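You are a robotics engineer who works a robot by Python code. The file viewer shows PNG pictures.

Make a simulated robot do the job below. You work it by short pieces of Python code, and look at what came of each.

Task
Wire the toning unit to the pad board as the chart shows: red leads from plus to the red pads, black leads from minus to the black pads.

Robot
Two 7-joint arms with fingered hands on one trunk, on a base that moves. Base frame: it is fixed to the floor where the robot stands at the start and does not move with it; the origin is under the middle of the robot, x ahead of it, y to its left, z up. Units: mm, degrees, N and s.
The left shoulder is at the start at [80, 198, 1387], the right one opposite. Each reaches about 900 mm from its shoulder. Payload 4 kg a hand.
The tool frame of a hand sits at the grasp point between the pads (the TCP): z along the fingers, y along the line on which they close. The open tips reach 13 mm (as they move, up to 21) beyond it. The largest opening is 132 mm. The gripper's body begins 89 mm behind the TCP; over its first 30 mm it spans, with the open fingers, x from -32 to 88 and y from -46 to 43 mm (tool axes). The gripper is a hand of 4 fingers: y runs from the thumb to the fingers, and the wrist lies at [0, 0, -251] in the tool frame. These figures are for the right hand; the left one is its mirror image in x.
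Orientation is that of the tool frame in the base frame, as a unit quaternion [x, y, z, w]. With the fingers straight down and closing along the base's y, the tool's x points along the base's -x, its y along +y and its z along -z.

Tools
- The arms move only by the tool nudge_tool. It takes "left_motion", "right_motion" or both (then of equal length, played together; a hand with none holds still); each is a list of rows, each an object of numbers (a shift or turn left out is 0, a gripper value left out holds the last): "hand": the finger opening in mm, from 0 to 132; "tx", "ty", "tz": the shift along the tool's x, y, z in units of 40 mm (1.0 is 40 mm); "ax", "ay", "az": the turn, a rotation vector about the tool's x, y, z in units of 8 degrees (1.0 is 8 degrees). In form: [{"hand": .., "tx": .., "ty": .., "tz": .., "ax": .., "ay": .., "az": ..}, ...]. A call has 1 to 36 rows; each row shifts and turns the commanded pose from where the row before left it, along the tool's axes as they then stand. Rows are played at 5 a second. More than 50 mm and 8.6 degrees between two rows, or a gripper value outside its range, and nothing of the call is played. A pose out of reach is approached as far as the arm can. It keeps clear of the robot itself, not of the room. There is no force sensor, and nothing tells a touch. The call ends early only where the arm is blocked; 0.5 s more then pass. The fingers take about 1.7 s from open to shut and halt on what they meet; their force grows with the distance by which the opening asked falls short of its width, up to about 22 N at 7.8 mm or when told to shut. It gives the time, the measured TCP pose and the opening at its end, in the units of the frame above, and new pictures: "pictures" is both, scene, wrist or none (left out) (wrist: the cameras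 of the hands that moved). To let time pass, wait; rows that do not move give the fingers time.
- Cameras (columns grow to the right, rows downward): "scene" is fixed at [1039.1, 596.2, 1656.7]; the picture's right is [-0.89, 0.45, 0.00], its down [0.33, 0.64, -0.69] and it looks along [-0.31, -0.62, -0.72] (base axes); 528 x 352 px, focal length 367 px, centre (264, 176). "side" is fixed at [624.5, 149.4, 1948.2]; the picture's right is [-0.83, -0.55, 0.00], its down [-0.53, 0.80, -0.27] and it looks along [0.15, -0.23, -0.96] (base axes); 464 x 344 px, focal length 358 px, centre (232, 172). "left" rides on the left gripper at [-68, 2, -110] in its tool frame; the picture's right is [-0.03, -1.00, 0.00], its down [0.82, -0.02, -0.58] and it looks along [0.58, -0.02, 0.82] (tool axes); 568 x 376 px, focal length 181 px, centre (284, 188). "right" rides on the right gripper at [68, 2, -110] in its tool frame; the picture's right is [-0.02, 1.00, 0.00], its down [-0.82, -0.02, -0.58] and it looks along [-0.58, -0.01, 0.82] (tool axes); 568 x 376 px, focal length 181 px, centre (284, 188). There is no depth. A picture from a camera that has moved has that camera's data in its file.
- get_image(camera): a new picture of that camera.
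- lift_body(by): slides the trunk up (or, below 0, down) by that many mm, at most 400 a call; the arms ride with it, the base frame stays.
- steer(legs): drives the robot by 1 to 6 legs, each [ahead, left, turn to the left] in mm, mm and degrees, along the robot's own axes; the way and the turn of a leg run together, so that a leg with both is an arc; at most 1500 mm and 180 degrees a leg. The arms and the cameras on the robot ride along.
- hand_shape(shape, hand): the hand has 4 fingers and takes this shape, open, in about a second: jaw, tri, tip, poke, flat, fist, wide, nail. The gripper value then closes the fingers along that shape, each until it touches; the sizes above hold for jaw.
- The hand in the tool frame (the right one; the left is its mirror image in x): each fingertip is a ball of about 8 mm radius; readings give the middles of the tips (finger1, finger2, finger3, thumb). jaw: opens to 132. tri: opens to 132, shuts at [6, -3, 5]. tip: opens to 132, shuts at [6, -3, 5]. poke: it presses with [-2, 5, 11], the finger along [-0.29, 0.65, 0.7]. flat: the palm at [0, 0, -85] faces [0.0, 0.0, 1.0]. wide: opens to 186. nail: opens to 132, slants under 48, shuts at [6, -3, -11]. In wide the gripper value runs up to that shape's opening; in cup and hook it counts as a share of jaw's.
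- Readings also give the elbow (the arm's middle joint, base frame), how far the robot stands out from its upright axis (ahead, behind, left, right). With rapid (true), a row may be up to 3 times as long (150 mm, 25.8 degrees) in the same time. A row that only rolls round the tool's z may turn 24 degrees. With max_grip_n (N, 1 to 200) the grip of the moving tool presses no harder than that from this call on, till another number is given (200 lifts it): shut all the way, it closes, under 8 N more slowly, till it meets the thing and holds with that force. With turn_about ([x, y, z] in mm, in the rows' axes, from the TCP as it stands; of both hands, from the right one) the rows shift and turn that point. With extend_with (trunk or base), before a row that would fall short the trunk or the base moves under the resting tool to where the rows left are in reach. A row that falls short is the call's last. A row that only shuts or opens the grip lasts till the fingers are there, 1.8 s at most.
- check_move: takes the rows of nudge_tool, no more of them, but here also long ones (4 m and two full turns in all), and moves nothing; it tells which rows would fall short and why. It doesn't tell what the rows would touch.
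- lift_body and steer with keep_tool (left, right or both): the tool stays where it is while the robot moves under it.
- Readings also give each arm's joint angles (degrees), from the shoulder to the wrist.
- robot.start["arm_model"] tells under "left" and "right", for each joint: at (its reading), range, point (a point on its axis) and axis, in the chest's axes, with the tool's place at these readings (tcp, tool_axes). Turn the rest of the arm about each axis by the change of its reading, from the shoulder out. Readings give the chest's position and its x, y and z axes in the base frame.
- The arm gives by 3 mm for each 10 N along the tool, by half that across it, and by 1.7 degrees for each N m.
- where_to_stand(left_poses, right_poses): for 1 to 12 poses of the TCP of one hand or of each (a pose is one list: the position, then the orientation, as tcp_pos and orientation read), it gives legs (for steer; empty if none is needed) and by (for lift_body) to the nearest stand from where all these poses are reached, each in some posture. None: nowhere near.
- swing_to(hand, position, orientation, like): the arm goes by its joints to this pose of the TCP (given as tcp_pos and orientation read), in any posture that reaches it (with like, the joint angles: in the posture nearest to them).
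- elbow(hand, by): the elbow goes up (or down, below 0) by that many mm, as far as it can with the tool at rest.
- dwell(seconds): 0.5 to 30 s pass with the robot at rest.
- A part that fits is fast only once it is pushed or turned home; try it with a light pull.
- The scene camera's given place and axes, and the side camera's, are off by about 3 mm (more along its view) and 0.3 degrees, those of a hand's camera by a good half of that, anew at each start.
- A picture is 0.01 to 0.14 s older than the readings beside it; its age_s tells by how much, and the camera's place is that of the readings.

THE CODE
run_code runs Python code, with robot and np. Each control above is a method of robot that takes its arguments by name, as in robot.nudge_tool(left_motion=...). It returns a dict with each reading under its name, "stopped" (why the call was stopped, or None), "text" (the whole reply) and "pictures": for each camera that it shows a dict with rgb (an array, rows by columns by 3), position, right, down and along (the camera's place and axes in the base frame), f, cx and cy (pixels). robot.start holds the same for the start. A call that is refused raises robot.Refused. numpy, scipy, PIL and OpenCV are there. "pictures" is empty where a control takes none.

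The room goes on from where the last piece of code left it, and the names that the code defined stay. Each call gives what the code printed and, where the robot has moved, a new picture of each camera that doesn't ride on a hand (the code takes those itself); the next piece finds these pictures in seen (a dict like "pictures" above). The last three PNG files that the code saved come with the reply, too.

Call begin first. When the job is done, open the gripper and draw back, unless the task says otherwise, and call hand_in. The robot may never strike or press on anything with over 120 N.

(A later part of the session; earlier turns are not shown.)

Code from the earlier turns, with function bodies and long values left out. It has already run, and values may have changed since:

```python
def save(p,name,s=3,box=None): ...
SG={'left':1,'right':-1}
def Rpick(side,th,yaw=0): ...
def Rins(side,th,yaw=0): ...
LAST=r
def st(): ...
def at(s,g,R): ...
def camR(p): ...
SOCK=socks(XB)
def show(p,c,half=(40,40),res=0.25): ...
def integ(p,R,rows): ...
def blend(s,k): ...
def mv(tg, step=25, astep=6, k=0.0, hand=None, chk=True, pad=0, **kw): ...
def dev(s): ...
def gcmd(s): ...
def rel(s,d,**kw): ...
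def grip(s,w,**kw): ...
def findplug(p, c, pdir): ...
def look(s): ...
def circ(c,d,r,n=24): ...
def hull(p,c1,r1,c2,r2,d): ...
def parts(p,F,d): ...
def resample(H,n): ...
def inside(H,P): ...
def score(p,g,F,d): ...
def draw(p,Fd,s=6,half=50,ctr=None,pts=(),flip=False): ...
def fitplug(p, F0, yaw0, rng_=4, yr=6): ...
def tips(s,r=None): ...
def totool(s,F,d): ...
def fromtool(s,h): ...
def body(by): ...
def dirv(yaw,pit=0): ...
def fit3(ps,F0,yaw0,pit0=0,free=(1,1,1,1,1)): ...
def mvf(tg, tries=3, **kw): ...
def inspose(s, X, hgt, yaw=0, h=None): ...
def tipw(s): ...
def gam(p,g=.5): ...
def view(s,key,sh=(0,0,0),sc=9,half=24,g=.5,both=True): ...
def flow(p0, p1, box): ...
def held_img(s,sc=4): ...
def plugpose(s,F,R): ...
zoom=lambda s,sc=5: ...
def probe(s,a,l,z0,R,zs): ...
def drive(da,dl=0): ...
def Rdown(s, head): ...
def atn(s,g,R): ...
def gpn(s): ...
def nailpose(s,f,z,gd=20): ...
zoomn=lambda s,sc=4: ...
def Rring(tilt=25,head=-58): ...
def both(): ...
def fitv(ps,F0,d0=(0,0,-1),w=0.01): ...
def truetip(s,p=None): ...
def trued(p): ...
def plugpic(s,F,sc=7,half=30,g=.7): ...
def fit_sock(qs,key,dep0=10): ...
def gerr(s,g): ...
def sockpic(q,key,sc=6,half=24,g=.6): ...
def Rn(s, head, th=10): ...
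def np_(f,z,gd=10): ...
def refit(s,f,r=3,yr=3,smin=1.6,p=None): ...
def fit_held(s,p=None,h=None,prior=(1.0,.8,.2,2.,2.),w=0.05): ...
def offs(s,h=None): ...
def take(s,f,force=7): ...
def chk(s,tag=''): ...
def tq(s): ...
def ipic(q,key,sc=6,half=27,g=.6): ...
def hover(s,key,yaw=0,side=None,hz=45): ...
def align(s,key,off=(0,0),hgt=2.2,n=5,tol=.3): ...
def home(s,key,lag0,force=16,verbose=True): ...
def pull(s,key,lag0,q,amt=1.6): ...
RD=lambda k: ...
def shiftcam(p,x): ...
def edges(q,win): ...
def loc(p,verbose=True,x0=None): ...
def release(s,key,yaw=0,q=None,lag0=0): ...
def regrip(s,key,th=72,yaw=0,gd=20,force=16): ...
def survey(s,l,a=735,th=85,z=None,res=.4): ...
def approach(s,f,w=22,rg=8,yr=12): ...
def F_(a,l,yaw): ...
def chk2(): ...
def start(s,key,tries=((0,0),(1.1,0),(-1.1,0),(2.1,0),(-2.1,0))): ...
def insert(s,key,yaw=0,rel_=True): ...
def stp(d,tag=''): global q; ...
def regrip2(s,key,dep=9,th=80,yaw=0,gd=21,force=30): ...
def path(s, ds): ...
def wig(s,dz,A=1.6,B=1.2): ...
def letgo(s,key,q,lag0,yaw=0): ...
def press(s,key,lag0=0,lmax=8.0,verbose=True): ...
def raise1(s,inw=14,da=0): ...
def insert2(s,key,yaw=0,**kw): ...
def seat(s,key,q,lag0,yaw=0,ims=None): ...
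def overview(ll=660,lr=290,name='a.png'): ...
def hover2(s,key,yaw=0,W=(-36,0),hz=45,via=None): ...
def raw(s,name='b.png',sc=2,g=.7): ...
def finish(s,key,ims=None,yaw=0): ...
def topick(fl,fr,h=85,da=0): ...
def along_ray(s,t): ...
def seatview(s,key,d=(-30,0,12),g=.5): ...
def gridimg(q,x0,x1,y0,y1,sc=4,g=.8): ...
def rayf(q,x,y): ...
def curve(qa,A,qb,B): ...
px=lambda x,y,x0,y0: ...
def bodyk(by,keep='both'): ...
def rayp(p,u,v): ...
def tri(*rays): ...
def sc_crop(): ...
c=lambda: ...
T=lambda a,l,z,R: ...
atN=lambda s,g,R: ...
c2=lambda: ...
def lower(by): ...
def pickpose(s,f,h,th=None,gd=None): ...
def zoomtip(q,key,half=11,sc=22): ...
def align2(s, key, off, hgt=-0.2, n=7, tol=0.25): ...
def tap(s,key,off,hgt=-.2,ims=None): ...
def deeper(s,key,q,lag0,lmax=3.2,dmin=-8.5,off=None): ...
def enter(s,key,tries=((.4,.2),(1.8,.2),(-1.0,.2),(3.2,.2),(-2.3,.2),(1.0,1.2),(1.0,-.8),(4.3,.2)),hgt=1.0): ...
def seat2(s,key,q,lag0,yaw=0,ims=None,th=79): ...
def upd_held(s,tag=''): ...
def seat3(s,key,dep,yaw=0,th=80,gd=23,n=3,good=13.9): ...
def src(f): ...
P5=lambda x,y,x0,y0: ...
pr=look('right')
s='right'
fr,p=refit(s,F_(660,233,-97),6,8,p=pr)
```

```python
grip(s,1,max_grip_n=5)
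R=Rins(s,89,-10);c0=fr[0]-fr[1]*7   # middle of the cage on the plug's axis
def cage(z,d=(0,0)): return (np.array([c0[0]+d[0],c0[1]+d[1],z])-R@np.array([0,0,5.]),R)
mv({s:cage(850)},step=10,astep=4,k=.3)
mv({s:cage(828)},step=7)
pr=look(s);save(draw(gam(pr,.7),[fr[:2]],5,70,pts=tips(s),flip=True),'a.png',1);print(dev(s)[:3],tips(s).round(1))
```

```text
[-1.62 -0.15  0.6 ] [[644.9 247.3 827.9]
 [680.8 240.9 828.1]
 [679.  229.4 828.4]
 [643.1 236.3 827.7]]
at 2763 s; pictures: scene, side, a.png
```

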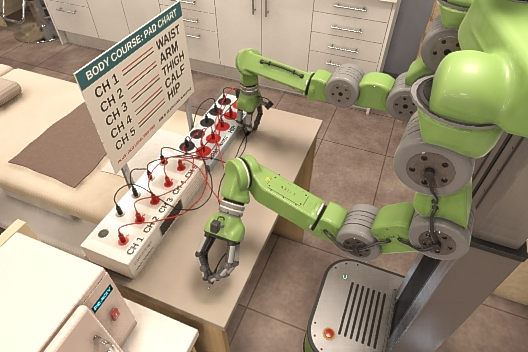

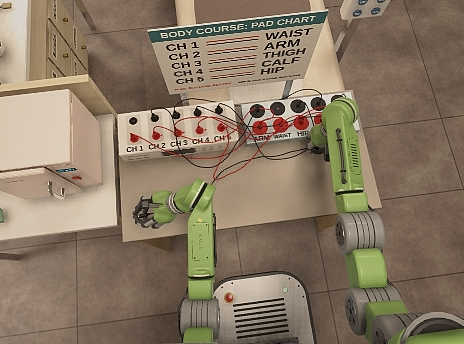

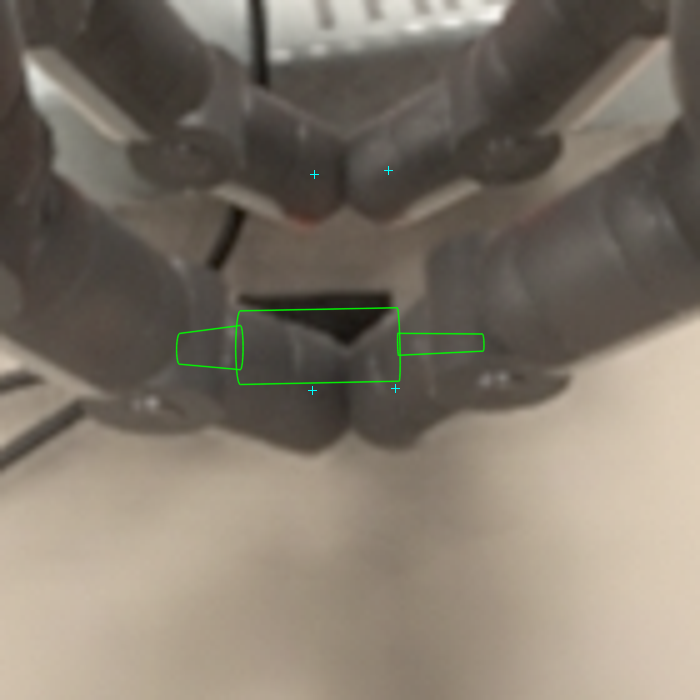

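```python
c0=c0+[2.3,0,0]
mv({s:cage(818)},step=5);print(dev(s)[:3])
mv({s:cage(811.5)},step=3);print(dev(s)[:3])
raw(s,'a.png')
if dev(s)[2]<1.8:
    mv({s:cage(811.5,(-45,0))},step=5);raw(s,'b.png');print(dev(s)[:3])
```

```text
[-0.06 -2.58 -0.9 ]
[-0.87 -1.08 -0.5 ]
[-0.12 -0.91  0.7 ]
at 2768 s; pictures: scene, side, a.png, b.png
```

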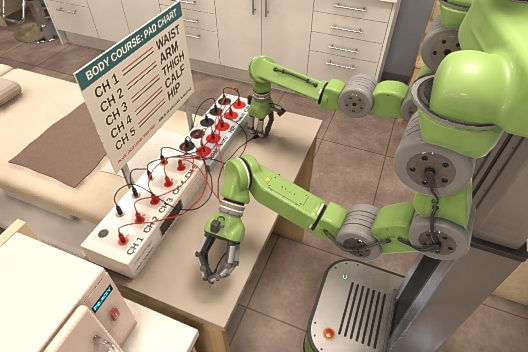

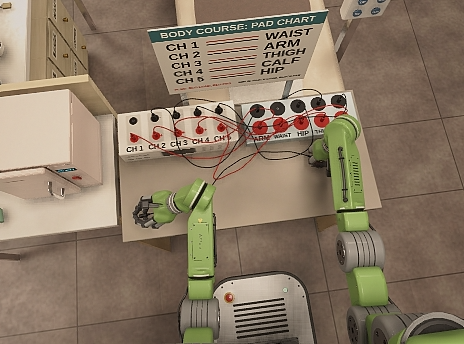

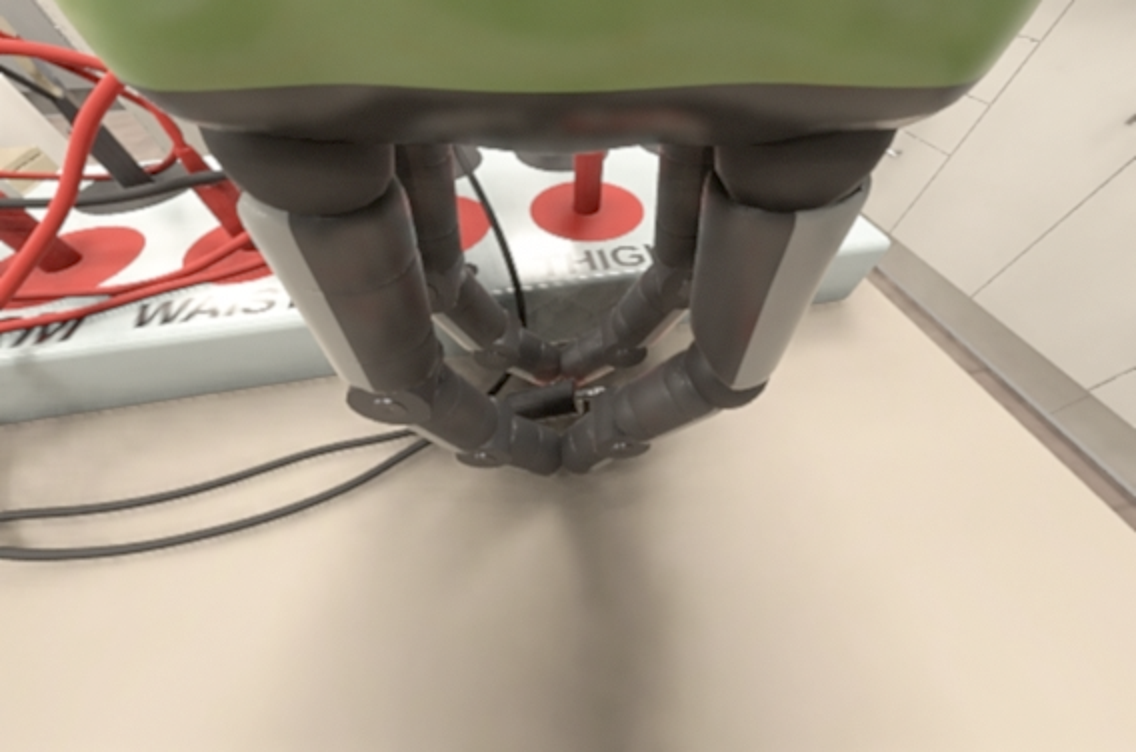

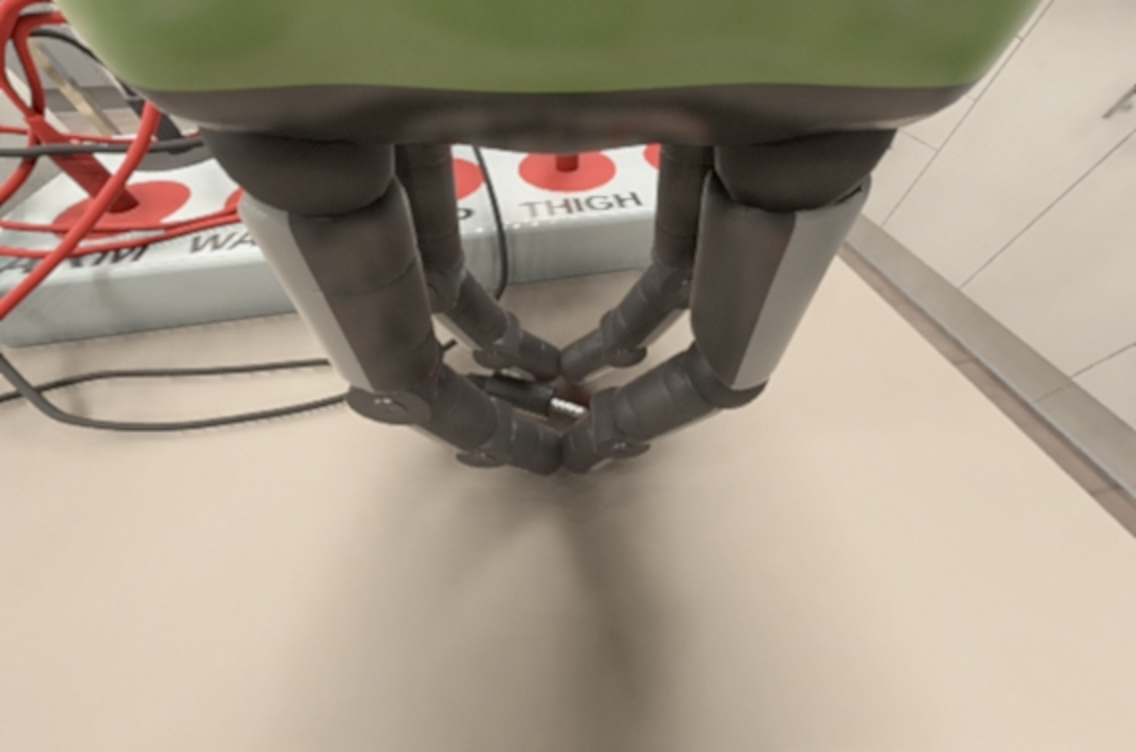

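```python
mv({s:cage(811.5,(-72,16))},step=5);raw(s,'a.png')
mv({s:cage(850,(-70,16))},step=7)
mvf({s:at(s,[640,255,905],Rins(s,86))},step=12,k=.3)
pr=look(s);save(show(pr,(620,300,804),(75,130),0.3),'b.png',1.3);im=upd_held('left')
```

```text
left off-axis 3.3 gd 21.5 pitch 20.8 yaw 1.9 score 3.9 w 0.6 [ 11.  -11.8] t 2773.0
at 2773 s; pictures: scene, side, a.png, b.png
```

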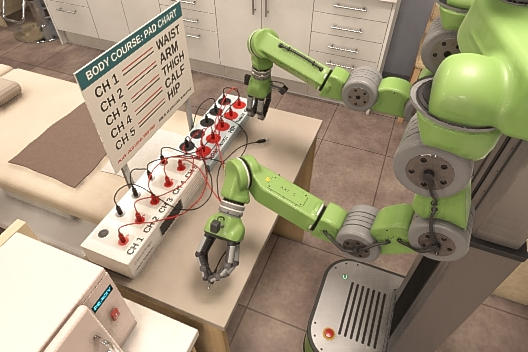

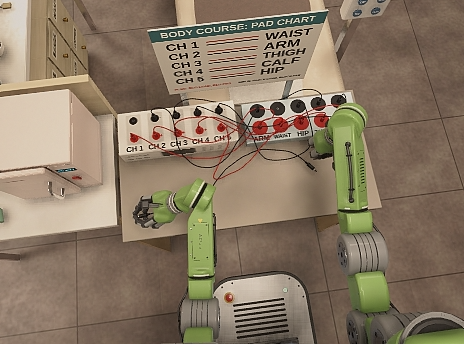

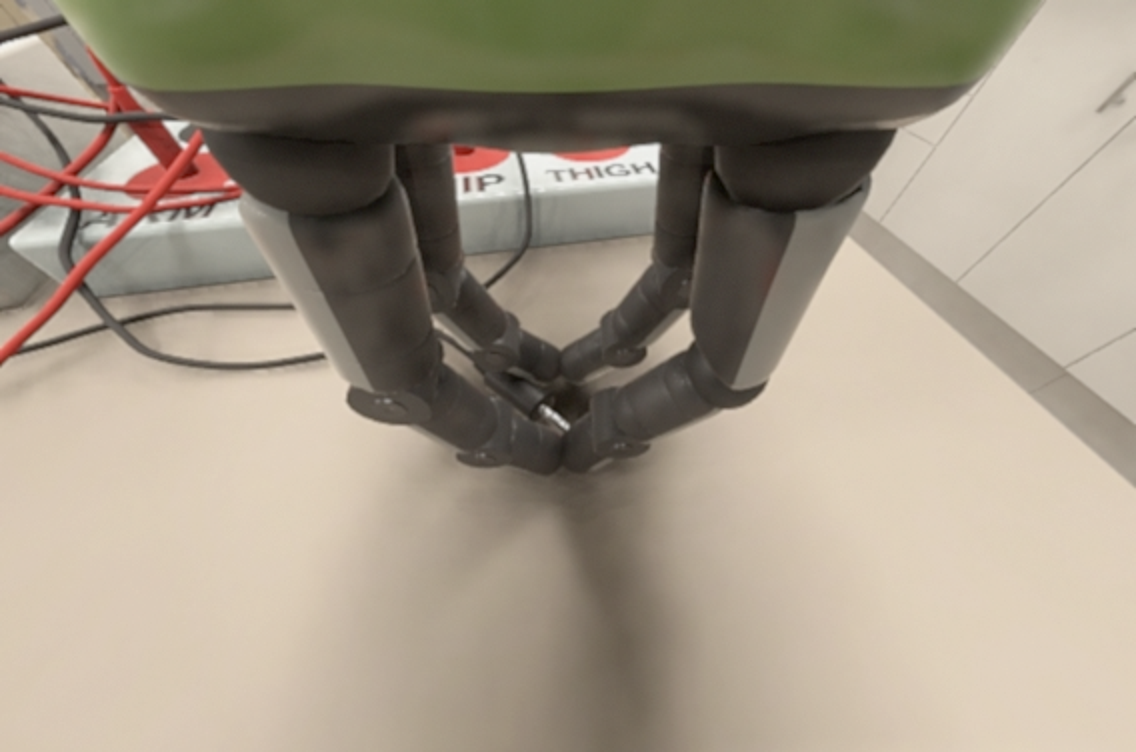

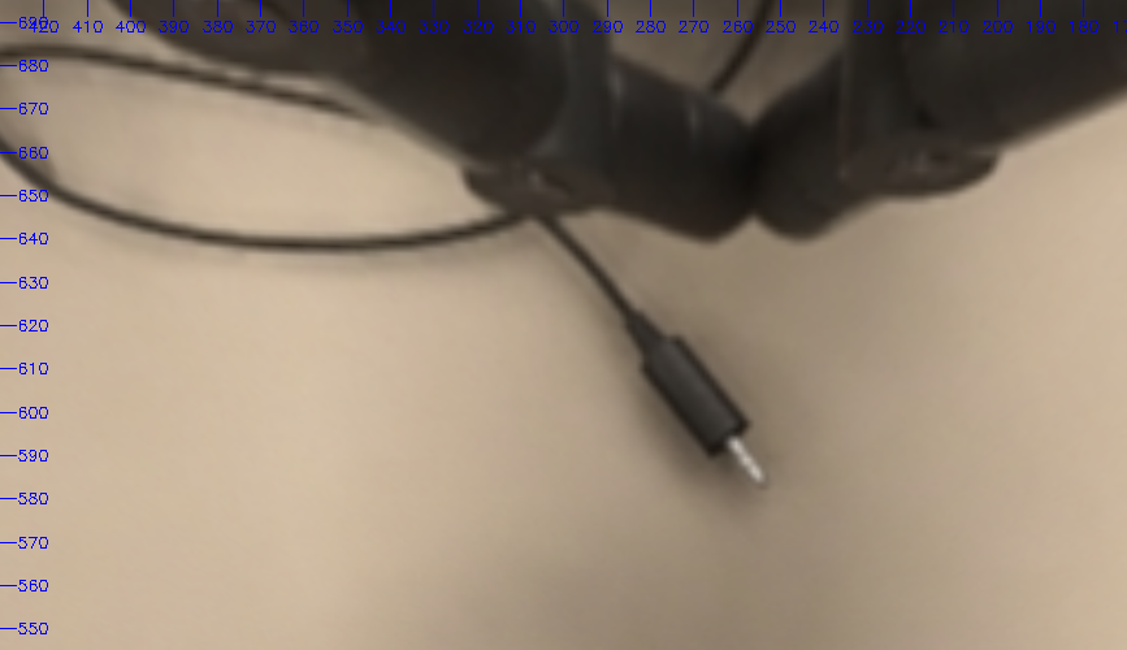

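```python
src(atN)
fr,p=refit(s,F_(594,262,-144),5,8,p=pr)
grip(s,22)
g=fr[0]-fr[1]*14;R=Rins(s,83,fr[2]+180)
mvf({s:atN(s,[g[0],g[1],850],R)},step=12,astep=6,k=.3)
mv({s:atN(s,[g[0],g[1],828],R)},step=8)
fr2,p=refit(s,fr,4,5,smin=1.0)
save(draw(gam(p,.7),[fr2[:2]],5,70,pts=tips(s),flip=True),'a.png',1);st()
```

```text
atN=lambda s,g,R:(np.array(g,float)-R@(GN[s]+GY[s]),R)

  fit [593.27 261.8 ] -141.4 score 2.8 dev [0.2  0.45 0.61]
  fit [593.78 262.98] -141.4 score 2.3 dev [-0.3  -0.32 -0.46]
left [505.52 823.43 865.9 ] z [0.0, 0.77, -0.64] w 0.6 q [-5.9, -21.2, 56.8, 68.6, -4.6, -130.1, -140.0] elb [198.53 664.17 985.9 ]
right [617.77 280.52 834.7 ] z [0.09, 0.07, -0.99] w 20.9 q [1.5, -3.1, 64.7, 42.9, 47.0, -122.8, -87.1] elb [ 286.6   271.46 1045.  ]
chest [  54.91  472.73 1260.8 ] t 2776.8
at 2777 s; pictures: scene, side, a.png
```

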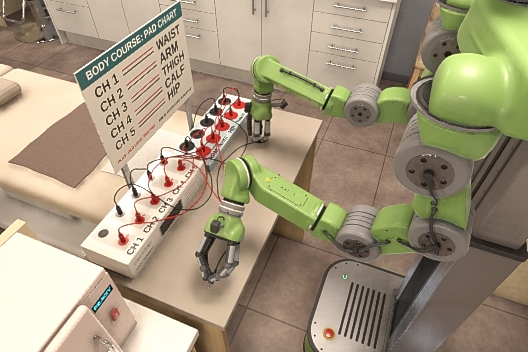

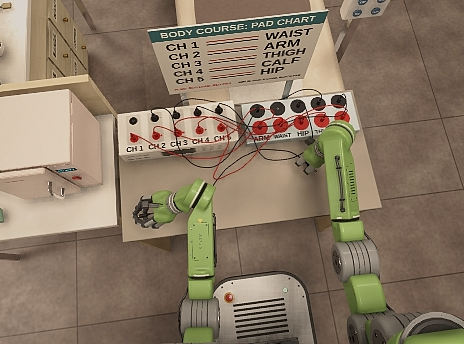

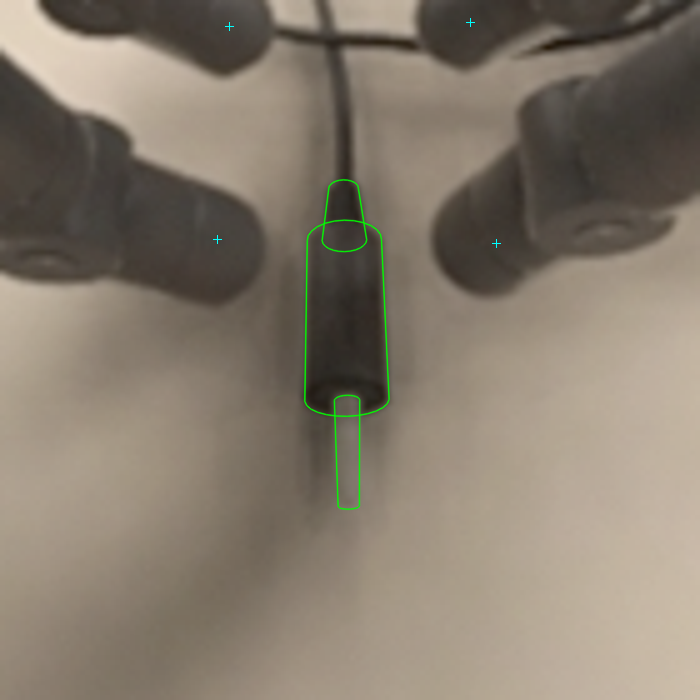

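```python
fr=fr2;g=fr[0]-fr[1]*14;R=Rins(s,83,fr[2]+180)
mv({s:atN(s,[g[0],g[1],815],R)},step=5);mv({s:atN(s,[g[0],g[1],809.3],R)},step=3);print(dev(s)[:3])
r=grip(s,4,max_grip_n=5);print(r[s+'_width'],r[s+'_fingertips'])
mv({s:atN(s,[g[0]-12,g[1]-12,812],R)},step=5)
mv({s:atN(s,[555,222,812],Rins(s,83,62))},step=7,astep=4)
raw(s,'a.png');print(LAST[s+'_fingertips']);im=upd_held('left');st()
```

```text
[-1.01 -0.79  0.34]
7.3 [[18.1, 13.0, 5.7], [-18.6, 11.1, 5.5], [-18.3, -13.2, 5.2], [17.5, -11.6, 5.6]]
[[18.2, 13.1, 5.5], [-18.0, 6.4, 2.5], [-17.7, -8.3, 3.6], [18.0, -11.2, 4.7]]
left off-axis 3.2 gd 21.5 pitch 20.7 yaw 2.0 score 3.9 w 0.6 [ 11.  -11.8] t 2782.6
left [505.39 823.28 866.  ] z [0.0, 0.77, -0.64] w 0.6 q [-5.9, -21.1, 56.8, 68.5, -4.6, -130.1, -140.0] elb [200.93 662.35 986.  ]
right [562.73 236.41 819.  ] z [0.06, 0.1, -0.99] w 7.2 q [8.7, -13.8, 66.8, 52.1, 52.8, -128.6, -113.2] elb [ 246.28  257.09 1024.2 ]
chest [  54.5   472.56 1260.8 ] t 2782.6
at 2783 s; pictures: scene, side, a.png
```

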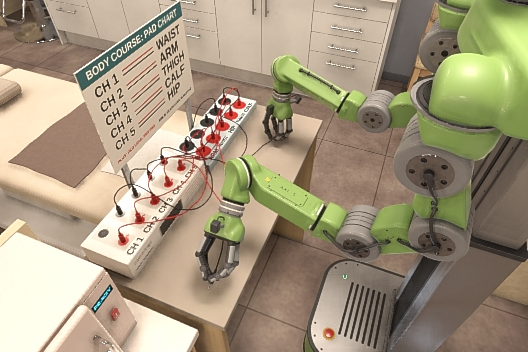

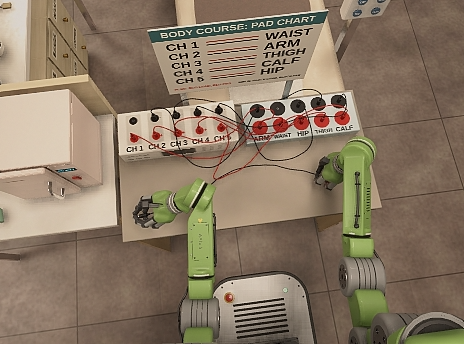

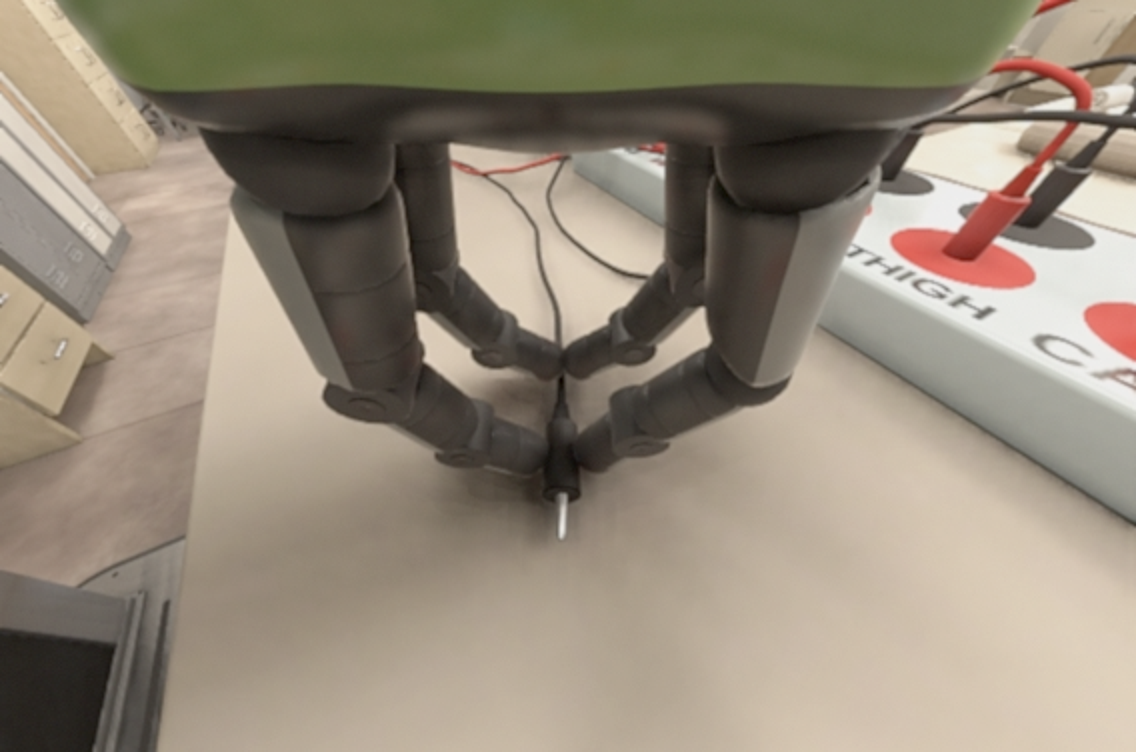

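```python
mv({s:atN(s,[530,188,812],Rins(s,83,85))},step=6,astep=4)
raw(s,'a.png');print(LAST[s+'_fingertips']);im=upd_held('left');st()
p=robot.get_image(camera='side')['pictures']['side'];save(p['rgb'][90:250,110:390],'b.png',4)
```

```text
[[17.9, 12.6, 5.2], [-18.0, 6.4, 2.5], [-17.7, -8.3, 3.6], [18.0, -11.2, 4.7]]
left off-axis 3.2 gd 21.5 pitch 20.7 yaw 2.0 score 4.0 w 0.6 [ 11.  -11.8] t 2784.7
left [505.46 823.21 866.  ] z [0.0, 0.77, -0.64] w 0.6 q [-5.9, -21.1, 56.8, 68.5, -4.6, -130.1, -140.0] elb [200.93 662.35 986.  ]
right [530.62 204.96 820.4 ] z [0.0, 0.12, -0.99] w 6.8 q [14.0, -15.9, 66.7, 55.1, 58.7, -136.7, -135.5] elb [ 236.04  245.32 1022.  ]
chest [  54.43  472.49 1260.8 ] t 2784.7
at 2785 s; pictures: scene, side, a.png, b.png
```

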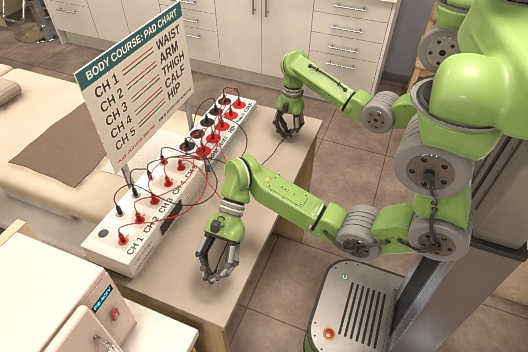

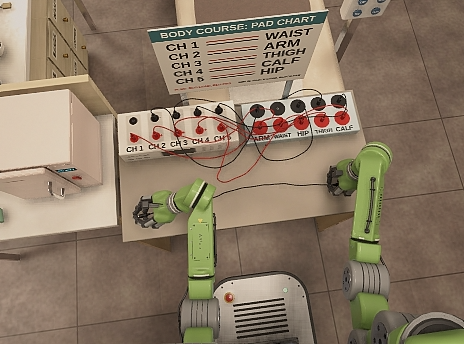

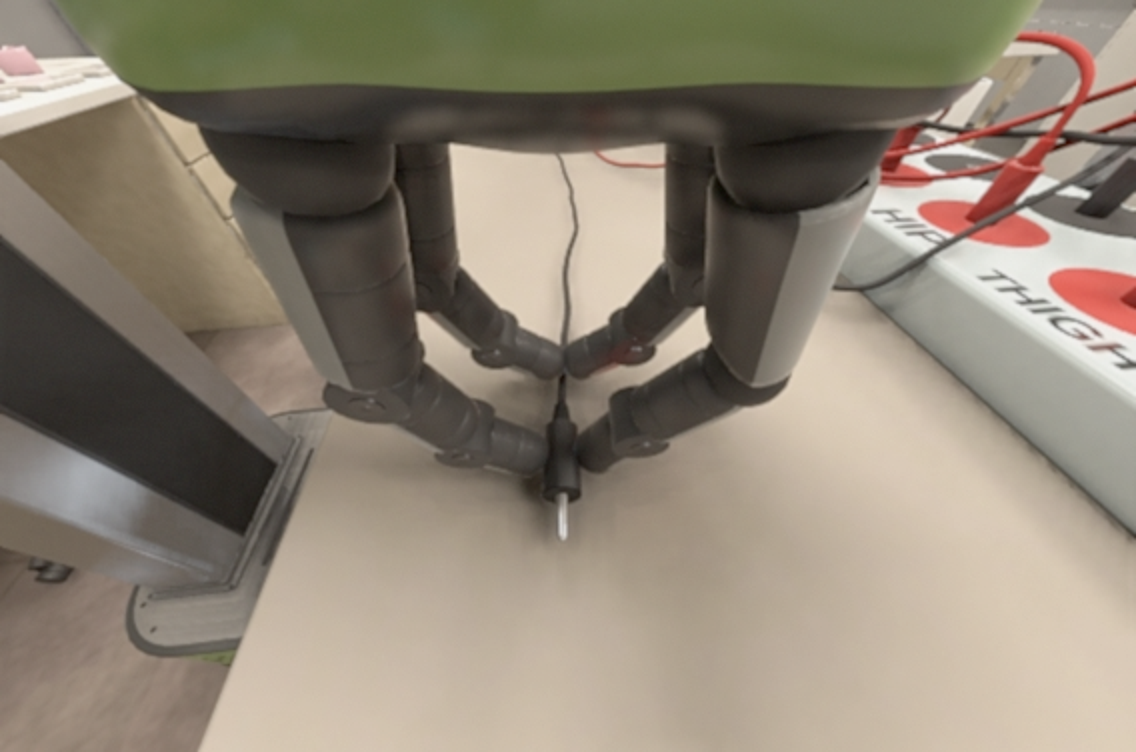

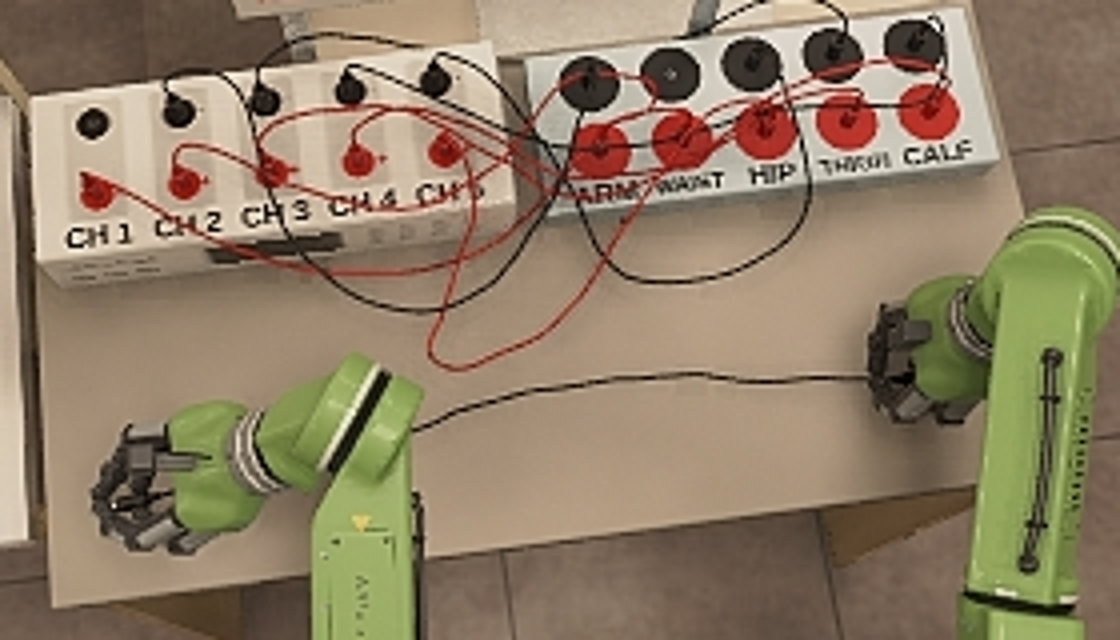

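```python
mv({s:atN(s,[550,186,812],Rins(s,83,91))},step=6,astep=4)
mv({s:atN(s,[550,186,809.3],Rins(s,83,91))},step=3)
grip(s,22);robot.dwell(seconds=1)
rel(s,[0,0,50],step=10)
fr=F_(550,172,-89)
mvf({'right':pickpose('right',fr,85,th=55)},step=16,astep=6,k=.3)
pr=look('right');save(show(pr,(550,190,804),(70,90),0.25),'b.png',1);st()
```

```text
left [505.56 823.79 865.8 ] z [0.0, 0.77, -0.64] w 0.6 q [-5.9, -21.8, 58.2, 67.7, -4.6, -130.2, -140.0] elb [200.93 662.35 986.  ]
right [550.32 187.83 911.8 ] z [0.01, -0.82, -0.58] w 21.7 q [-16.1, -7.7, 56.8, 56.8, -0.6, -144.4, -127.6] elb [ 253.09  309.6  1008.8 ]
chest [  54.98  472.81 1257.3 ] t 2793.3
at 2793 s; pictures: scene, side, b.png
```

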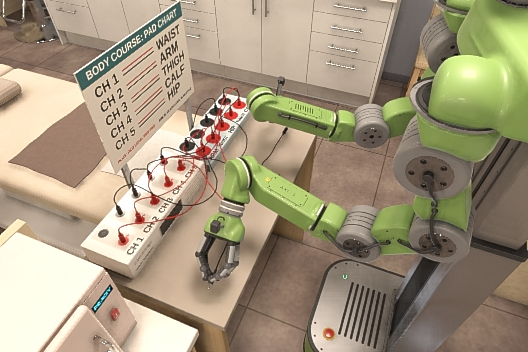

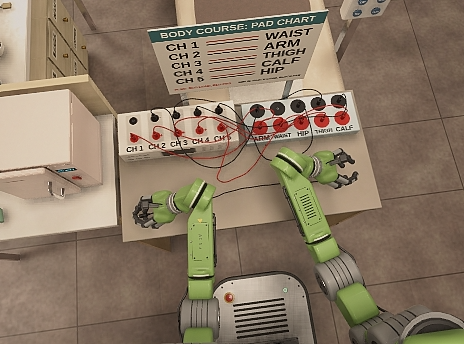

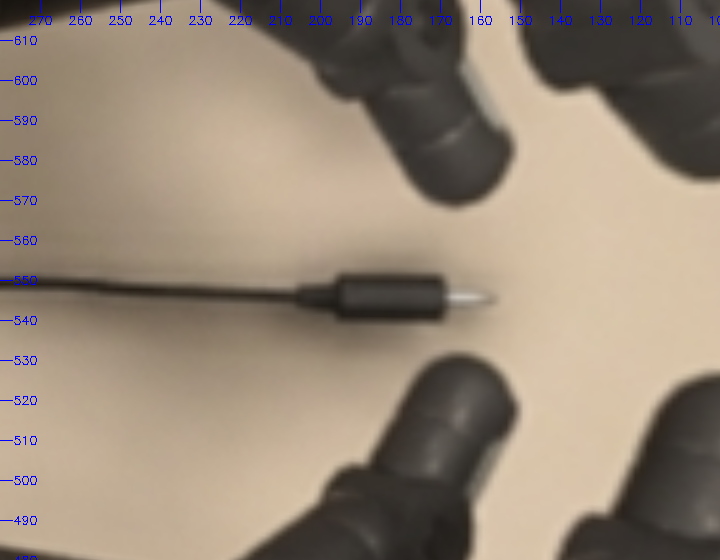

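```python
mvf({'left':at('left',[515,806,868],Rpick('left',36,0))},step=10,astep=4,k=.3)
im=upd_held('left')
fr,p=approach('right',F_(545.5,169,-90),w=22,rg=12)
save(draw(gam(p,.7),[fr[:2]],5,70,pts=tips('right')),'b.png',1)
im=take('right',fr);save(im,'a.png',1);st()
```

```text
left off-axis 2.9 gd 21.6 pitch 19.5 yaw 1.6 score 3.9 w 0.6 [ 11.  -11.8] t 2794.4
  fit [547.09 171.3 ] -90.2 score 3.6 dev [-0.14  0.1   0.22]
  fit [545.83 170.45] -90.8 score 3.4 dev [0.18 0.43 0.62]
  fit [546.59 170.69] -91.3 score 3.6 dev [-0.64 -0.41 -0.56]
  fit [546.31 170.79] -90.7 score 3.6 dev [-0.57 -1.77  0.24]
  l shift -0.09
  grip 2.1 [[-18.2, 11.2, 5.2], [-17.1, -12.7, 6.0]]
  before off-axis 2.6 gd 21.4 pitch 18.0 yaw -0.5 
  after  off-axis 3.1 gd 21.4 pitch 17.7 yaw 0.0 3.2 [[-17.7, 11.8, 5.1], [-17.6, -11.5, 5.9]]
left [514.7  817.83 882.7 ] z [-0.0, 0.59, -0.81] w 0.6 q [0.0, -21.0, 65.5, 67.2, 13.8, -137.4, -140.9] elb [ 216.3   671.51 1007.3 ]
right [547.54 194.09 838.4 ] z [-0.02, -0.95, -0.31] w 2.1 q [-20.7, 3.1, 39.6, 40.3, -15.4, -138.5, -113.1] elb [270.45 325.91 990.5 ]
chest [  54.9   472.87 1257.3 ] t 2801.7
at 2802 s; pictures: scene, side, b.png, a.png
```

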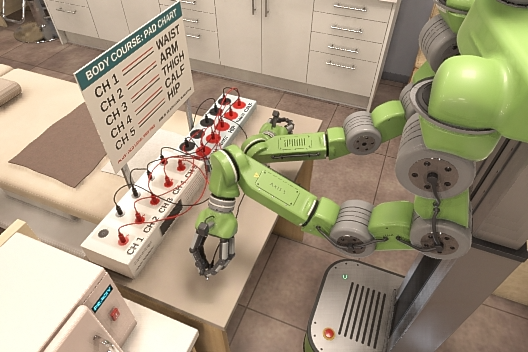

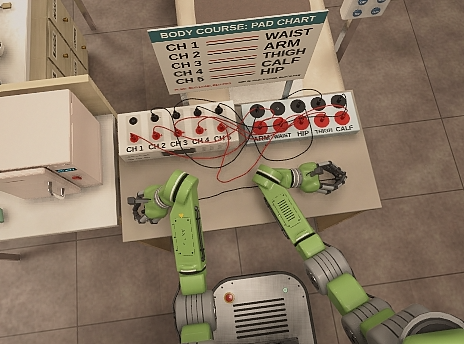

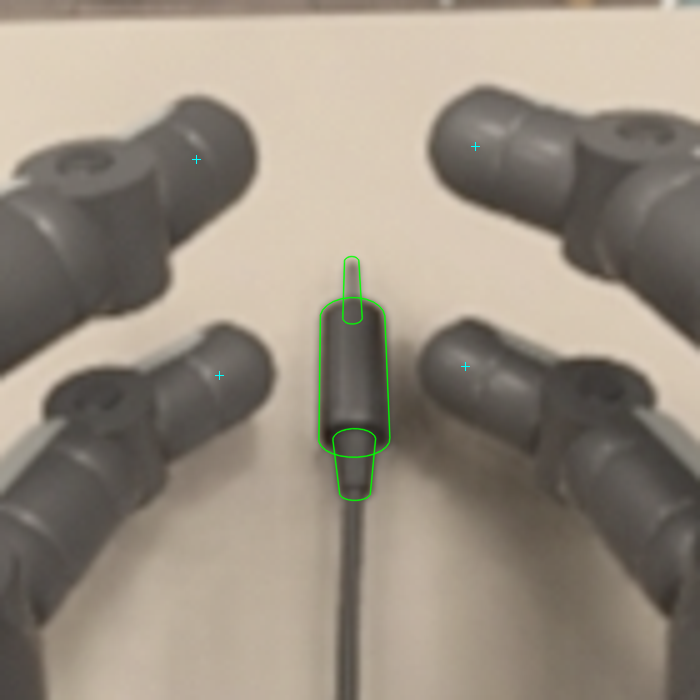

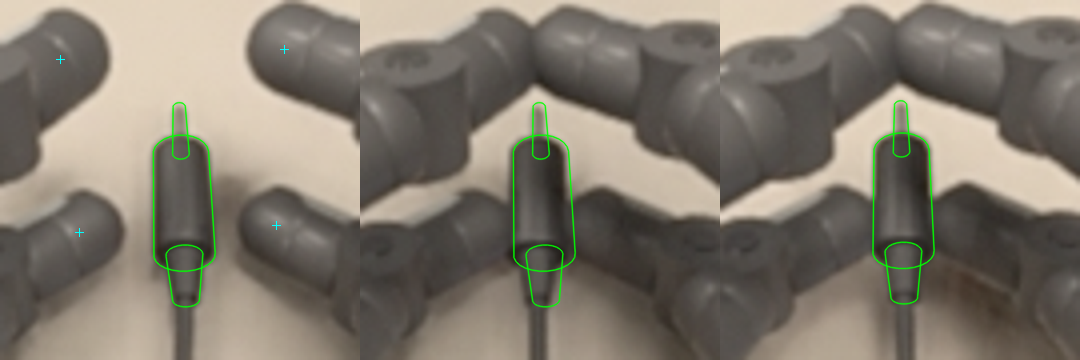

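```python
raise1('right',inw=20,da=5)
body(45)
mvf({'left':at('left',[555,790,950],Rpick('left',32)),'right':at('right',[555,245,950],Rpick('right',32))},step=14,astep=5,k=.3)
ims=[upd_held(s) for s in SG]
mvf({'left':at('left',[650,790,1020],Rins('left',72)),'right':at('right',[650,290,1010],Rins('right',72))},step=14,astep=5,k=.3)
ims+=[upd_held(s) for s in SG];save(np.hstack(ims),'a.png',1)
s='right';key='WAISTk'
mvf({'left':at('left',[700,810,1040],Rins('left',72)),'right':inspose(s,SOCK[key]+[-15,-10,0],165)},step=14,astep=5,k=.3)
qa=look(s);raw('right');st()
```

```text
left off-axis 2.6 gd 21.6 pitch 18.8 yaw 1.4 score 4.1 w 0.6 [ 11.  -11.8] t 2806.4
right off-axis 2.5 gd 21.6 pitch 16.2 yaw -0.3 score 3.8 w 2.1 [ 11.8 -11.5] t 2806.4
left off-axis 3.0 gd 21.7 pitch 18.3 yaw 0.8 score 5.5 w 0.6 [ 11.  -11.8] t 2811.2
right off-axis 2.4 gd 21.6 pitch 16.3 yaw -0.7 score 3.4 w 2.1 [ 12.  -11.5] t 2811.2
left [ 679.69  810.09 1040.7 ] z [0.31, 0.0, -0.95] w 0.6 q [16.7, 11.9, 77.9, 30.0, 50.8, -128.0, -58.7] elb [ 327.71  729.55 1161.3 ]
right [ 777.35  340.94 1033.2 ] z [0.28, 0.01, -0.96] w 2.1 q [-6.3, 40.7, 50.5, 19.8, 37.7, -116.0, -45.4] elb [ 407.28  304.36 1205.1 ]
chest [  56.78  474.42 1290.3 ] t 2814.7
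at 2815 s; pictures: scene, side, a.png, b.png
```

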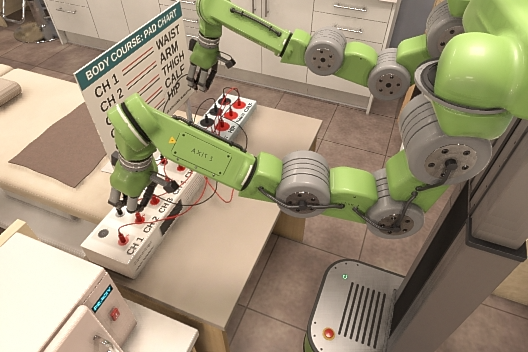

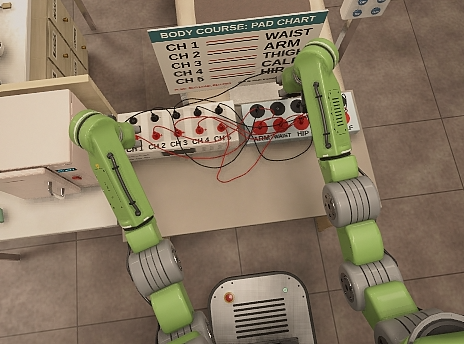

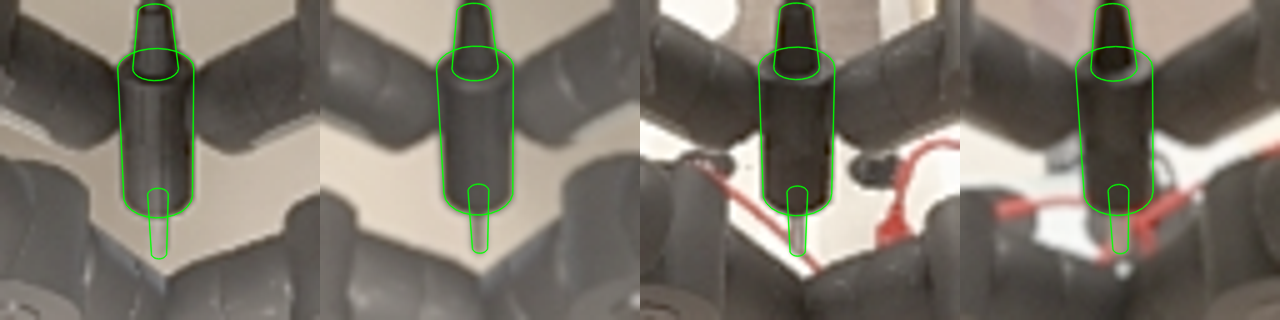

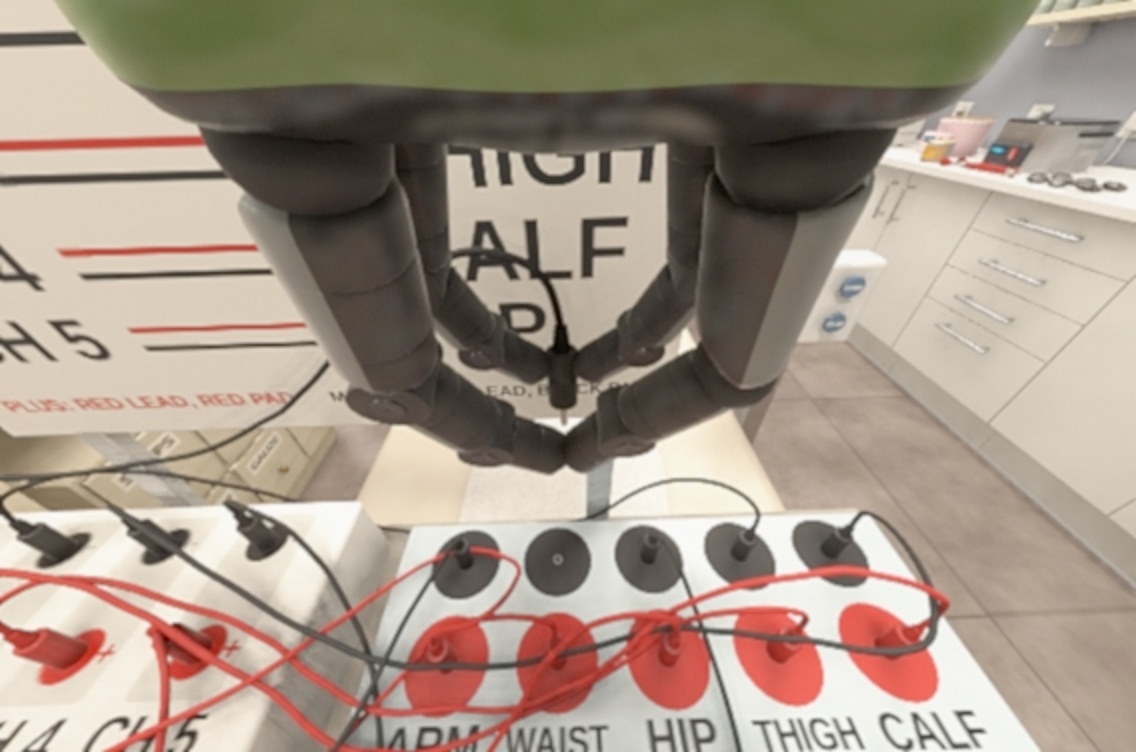

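```python
body(-35)
mvf({'left':at('left',[700,810,1025],Rins('left',72)),'right':inspose(s,SOCK[key]+[6,0,0],75)},step=14,astep=5,k=.3)
im=upd_held(s)
mv({s:inspose(s,SOCK[key]+[8,0,0],30)},step=9)
mv({s:inspose(s,SOCK[key]+[6,0,0],14)},step=7)
mv({s:inspose(s,SOCK[key]+[1,0,0],7)},step=4)
raw(s);im=upd_held(s);st()
q,lag0=enter(s,key)
q=deeper(s,key,q,lag0,dmin=-9.0)
save(ipic(q,key),'a.png',1.5);raw(s)
```

```text
right off-axis 2.3 gd 21.8 pitch 13.9 yaw -0.5 score 4.9 w 2.1 [ 12.  -11.5] t 2817.5
right off-axis 2.3 gd 21.9 pitch 12.4 yaw -0.7 score 3.4 w 2.1 [ 12.  -11.5] t 2821.6
left [ 682.24  810.13 1022.9 ] z [0.3, -0.0, -0.95] w 0.6 q [16.7, 14.8, 78.3, 27.9, 52.5, -130.5, -57.2] elb [ 334.27  729.02 1138.8 ]
right [791.32 348.01 876.1 ] z [0.25, 0.01, -0.97] w 2.1 q [-7.0, 46.5, 29.2, 19.0, 27.9, -96.4, -53.9] elb [ 423.84  309.84 1133.6 ]
chest [  55.87  475.21 1256.3 ] t 2821.6
  aligned2 [0.49 0.71 0.98] lag [-0.65  0.44 -1.07] 6
  miss (0.4, 0.2) 0.3 0.5 -1.1/-0.8 | 1.0 -0.4 -1.3/0.3 | 0.8 0.2 -1.6/1.3 | 1.4 0.2 -2.0/2.1
  aligned2 [1.86 0.4  0.73] lag [ 0.16  0.04 -1.71] 1
  miss (1.8, 0.2) 1.8 0.1 0.1/0.7 | 1.9 0.0 -1.5/0.4 | 2.1 0.0 -1.7/1.4 | 2.4 0.8 -2.0/2.3
  aligned2 [-0.97  0.11  1.02] lag [ 0.09  0.18 -1.49] 5
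  miss (-1.0, 0.2) -1.2 0.1 -0.0/0.2 | -1.5 -0.2 -1.3/0.3 | -1.4 -0.2 -1.7/1.1 | -1.1 -0.1 -2.1/2.0
  aligned2 [2.98 0.09 0.7 ] lag [-0.22  0.19 -2.2 ] 3
  in (3.2, 0.2) 2.9 -0.1 -0.5/0.1 | 3.0 -0.3 -1.5/0.4 | 2.9 0.0 -2.6/0.6 | 3.1 -0.0 -4.1/0.4
  in hand now off-axis 2.6 gd 22.0 pitch 10.6 yaw 0.2 [-0.3  0.4  0.  -0.9 -1.8]
  deeper -4.6/1.1/g23 | -5.5/1.3/g23 | -6.0/2.0/g23 | -8.2/1.0/g23 | -8.9/1.5/g23 | -9.0/2.6/g23 | -9.5/3.2/g24
at 2843 s; pictures: scene, side, a.png, b.png
```

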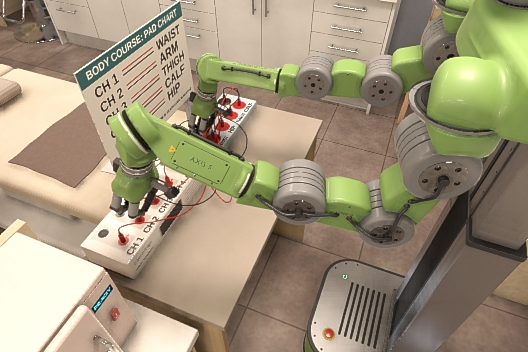

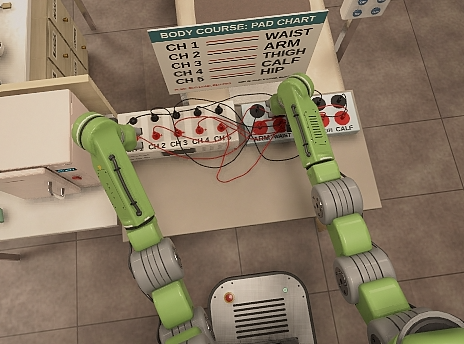

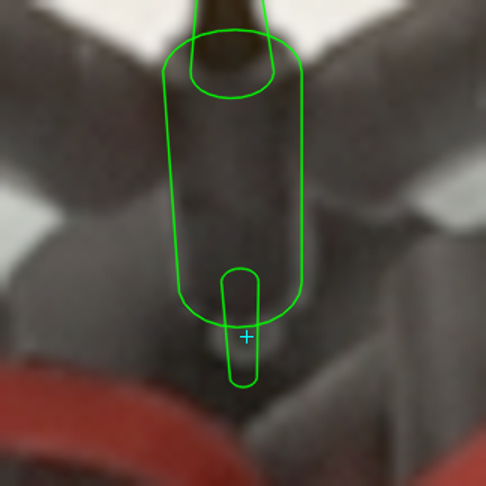

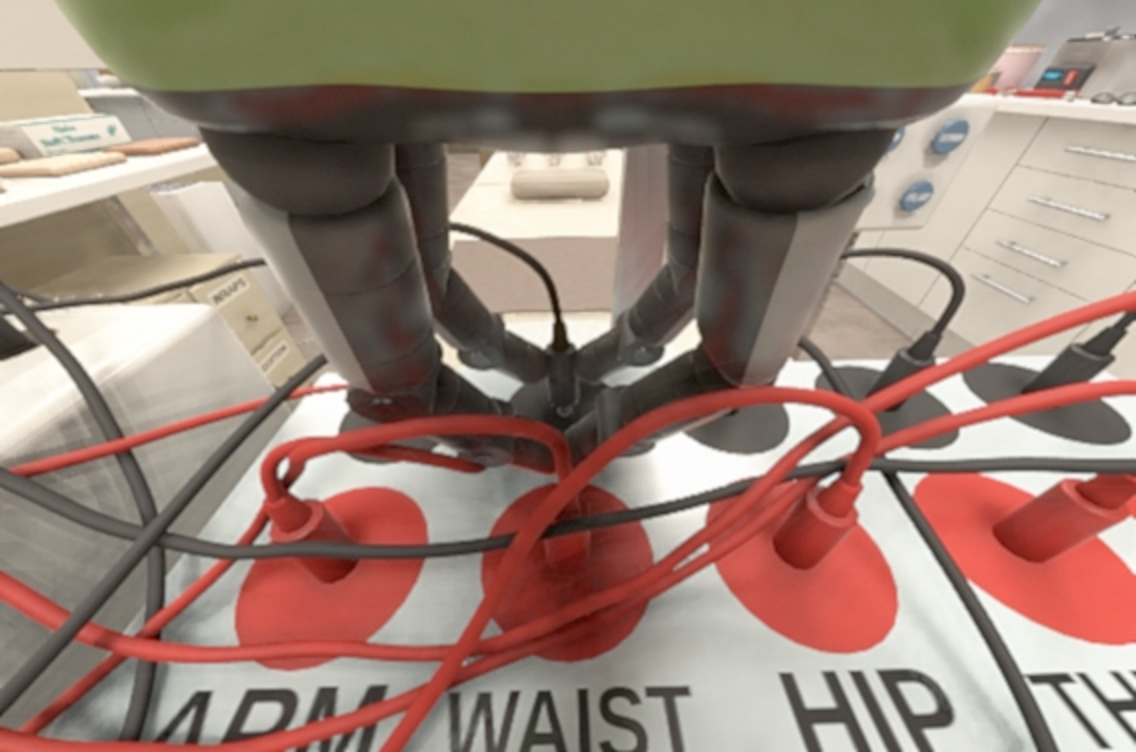

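```python
im=seat2(s,key,q,lag0,th=79);save(im,'a.png',1.2);raw(s)
i2=upd_held('left');st()
```

```text
seat WAISTk [ 7.77 -0.33 -0.16] [ 7.82 -0.29  0.29]
  regrip err [-0.24  0.43 -0.39] lag0 [-0.1   1.04 -1.38]
  press p -8.9/0.8/x0.7 | p -9.2/2.5/x0.6 | p -9.8/3.3/x0.9 | w -10.5/3.8/x-0.4 | w -11.0/4.6/x0.7 | w -11.5/5.4/x0.3 | w -12.0/6.2/x0.6 | w -12.5/6.7/x-0.3 | w -13.5/6.7/x0.4 | w -15.2/5.9/x0.4 | w -16.3/5.9/x0.3 | w -16.8/6.4/x0.0 | w -17.0/7.2/x0.2 | w -17.0/8.1/x0.1
  seat WAISTk [15.3   0.3   0.33] [15.15  0.41  0.37]
WAISTk depth 15.2
left off-axis 2.9 gd 21.6 pitch 19.0 yaw 0.8 score 4.3 w 0.6 [ 11.  -11.8] t 2883.8
left [ 682.35  809.5  1023.1 ] z [0.3, -0.0, -0.95] w 0.6 q [16.7, 15.0, 78.4, 27.7, 52.7, -130.7, -57.1] elb [ 332.78  731.11 1139.  ]
right [742.69 348.01 929.5 ] z [0.19, -0.0, -0.98] w 25.7 q [-7.6, 32.4, 53.1, 19.3, 36.6, -114.8, -44.8] elb [ 389.11  307.69 1136.6 ]
chest [  55.83  474.71 1253.2 ] t 2883.8
at 2884 s; pictures: scene, side, a.png, b.png
```

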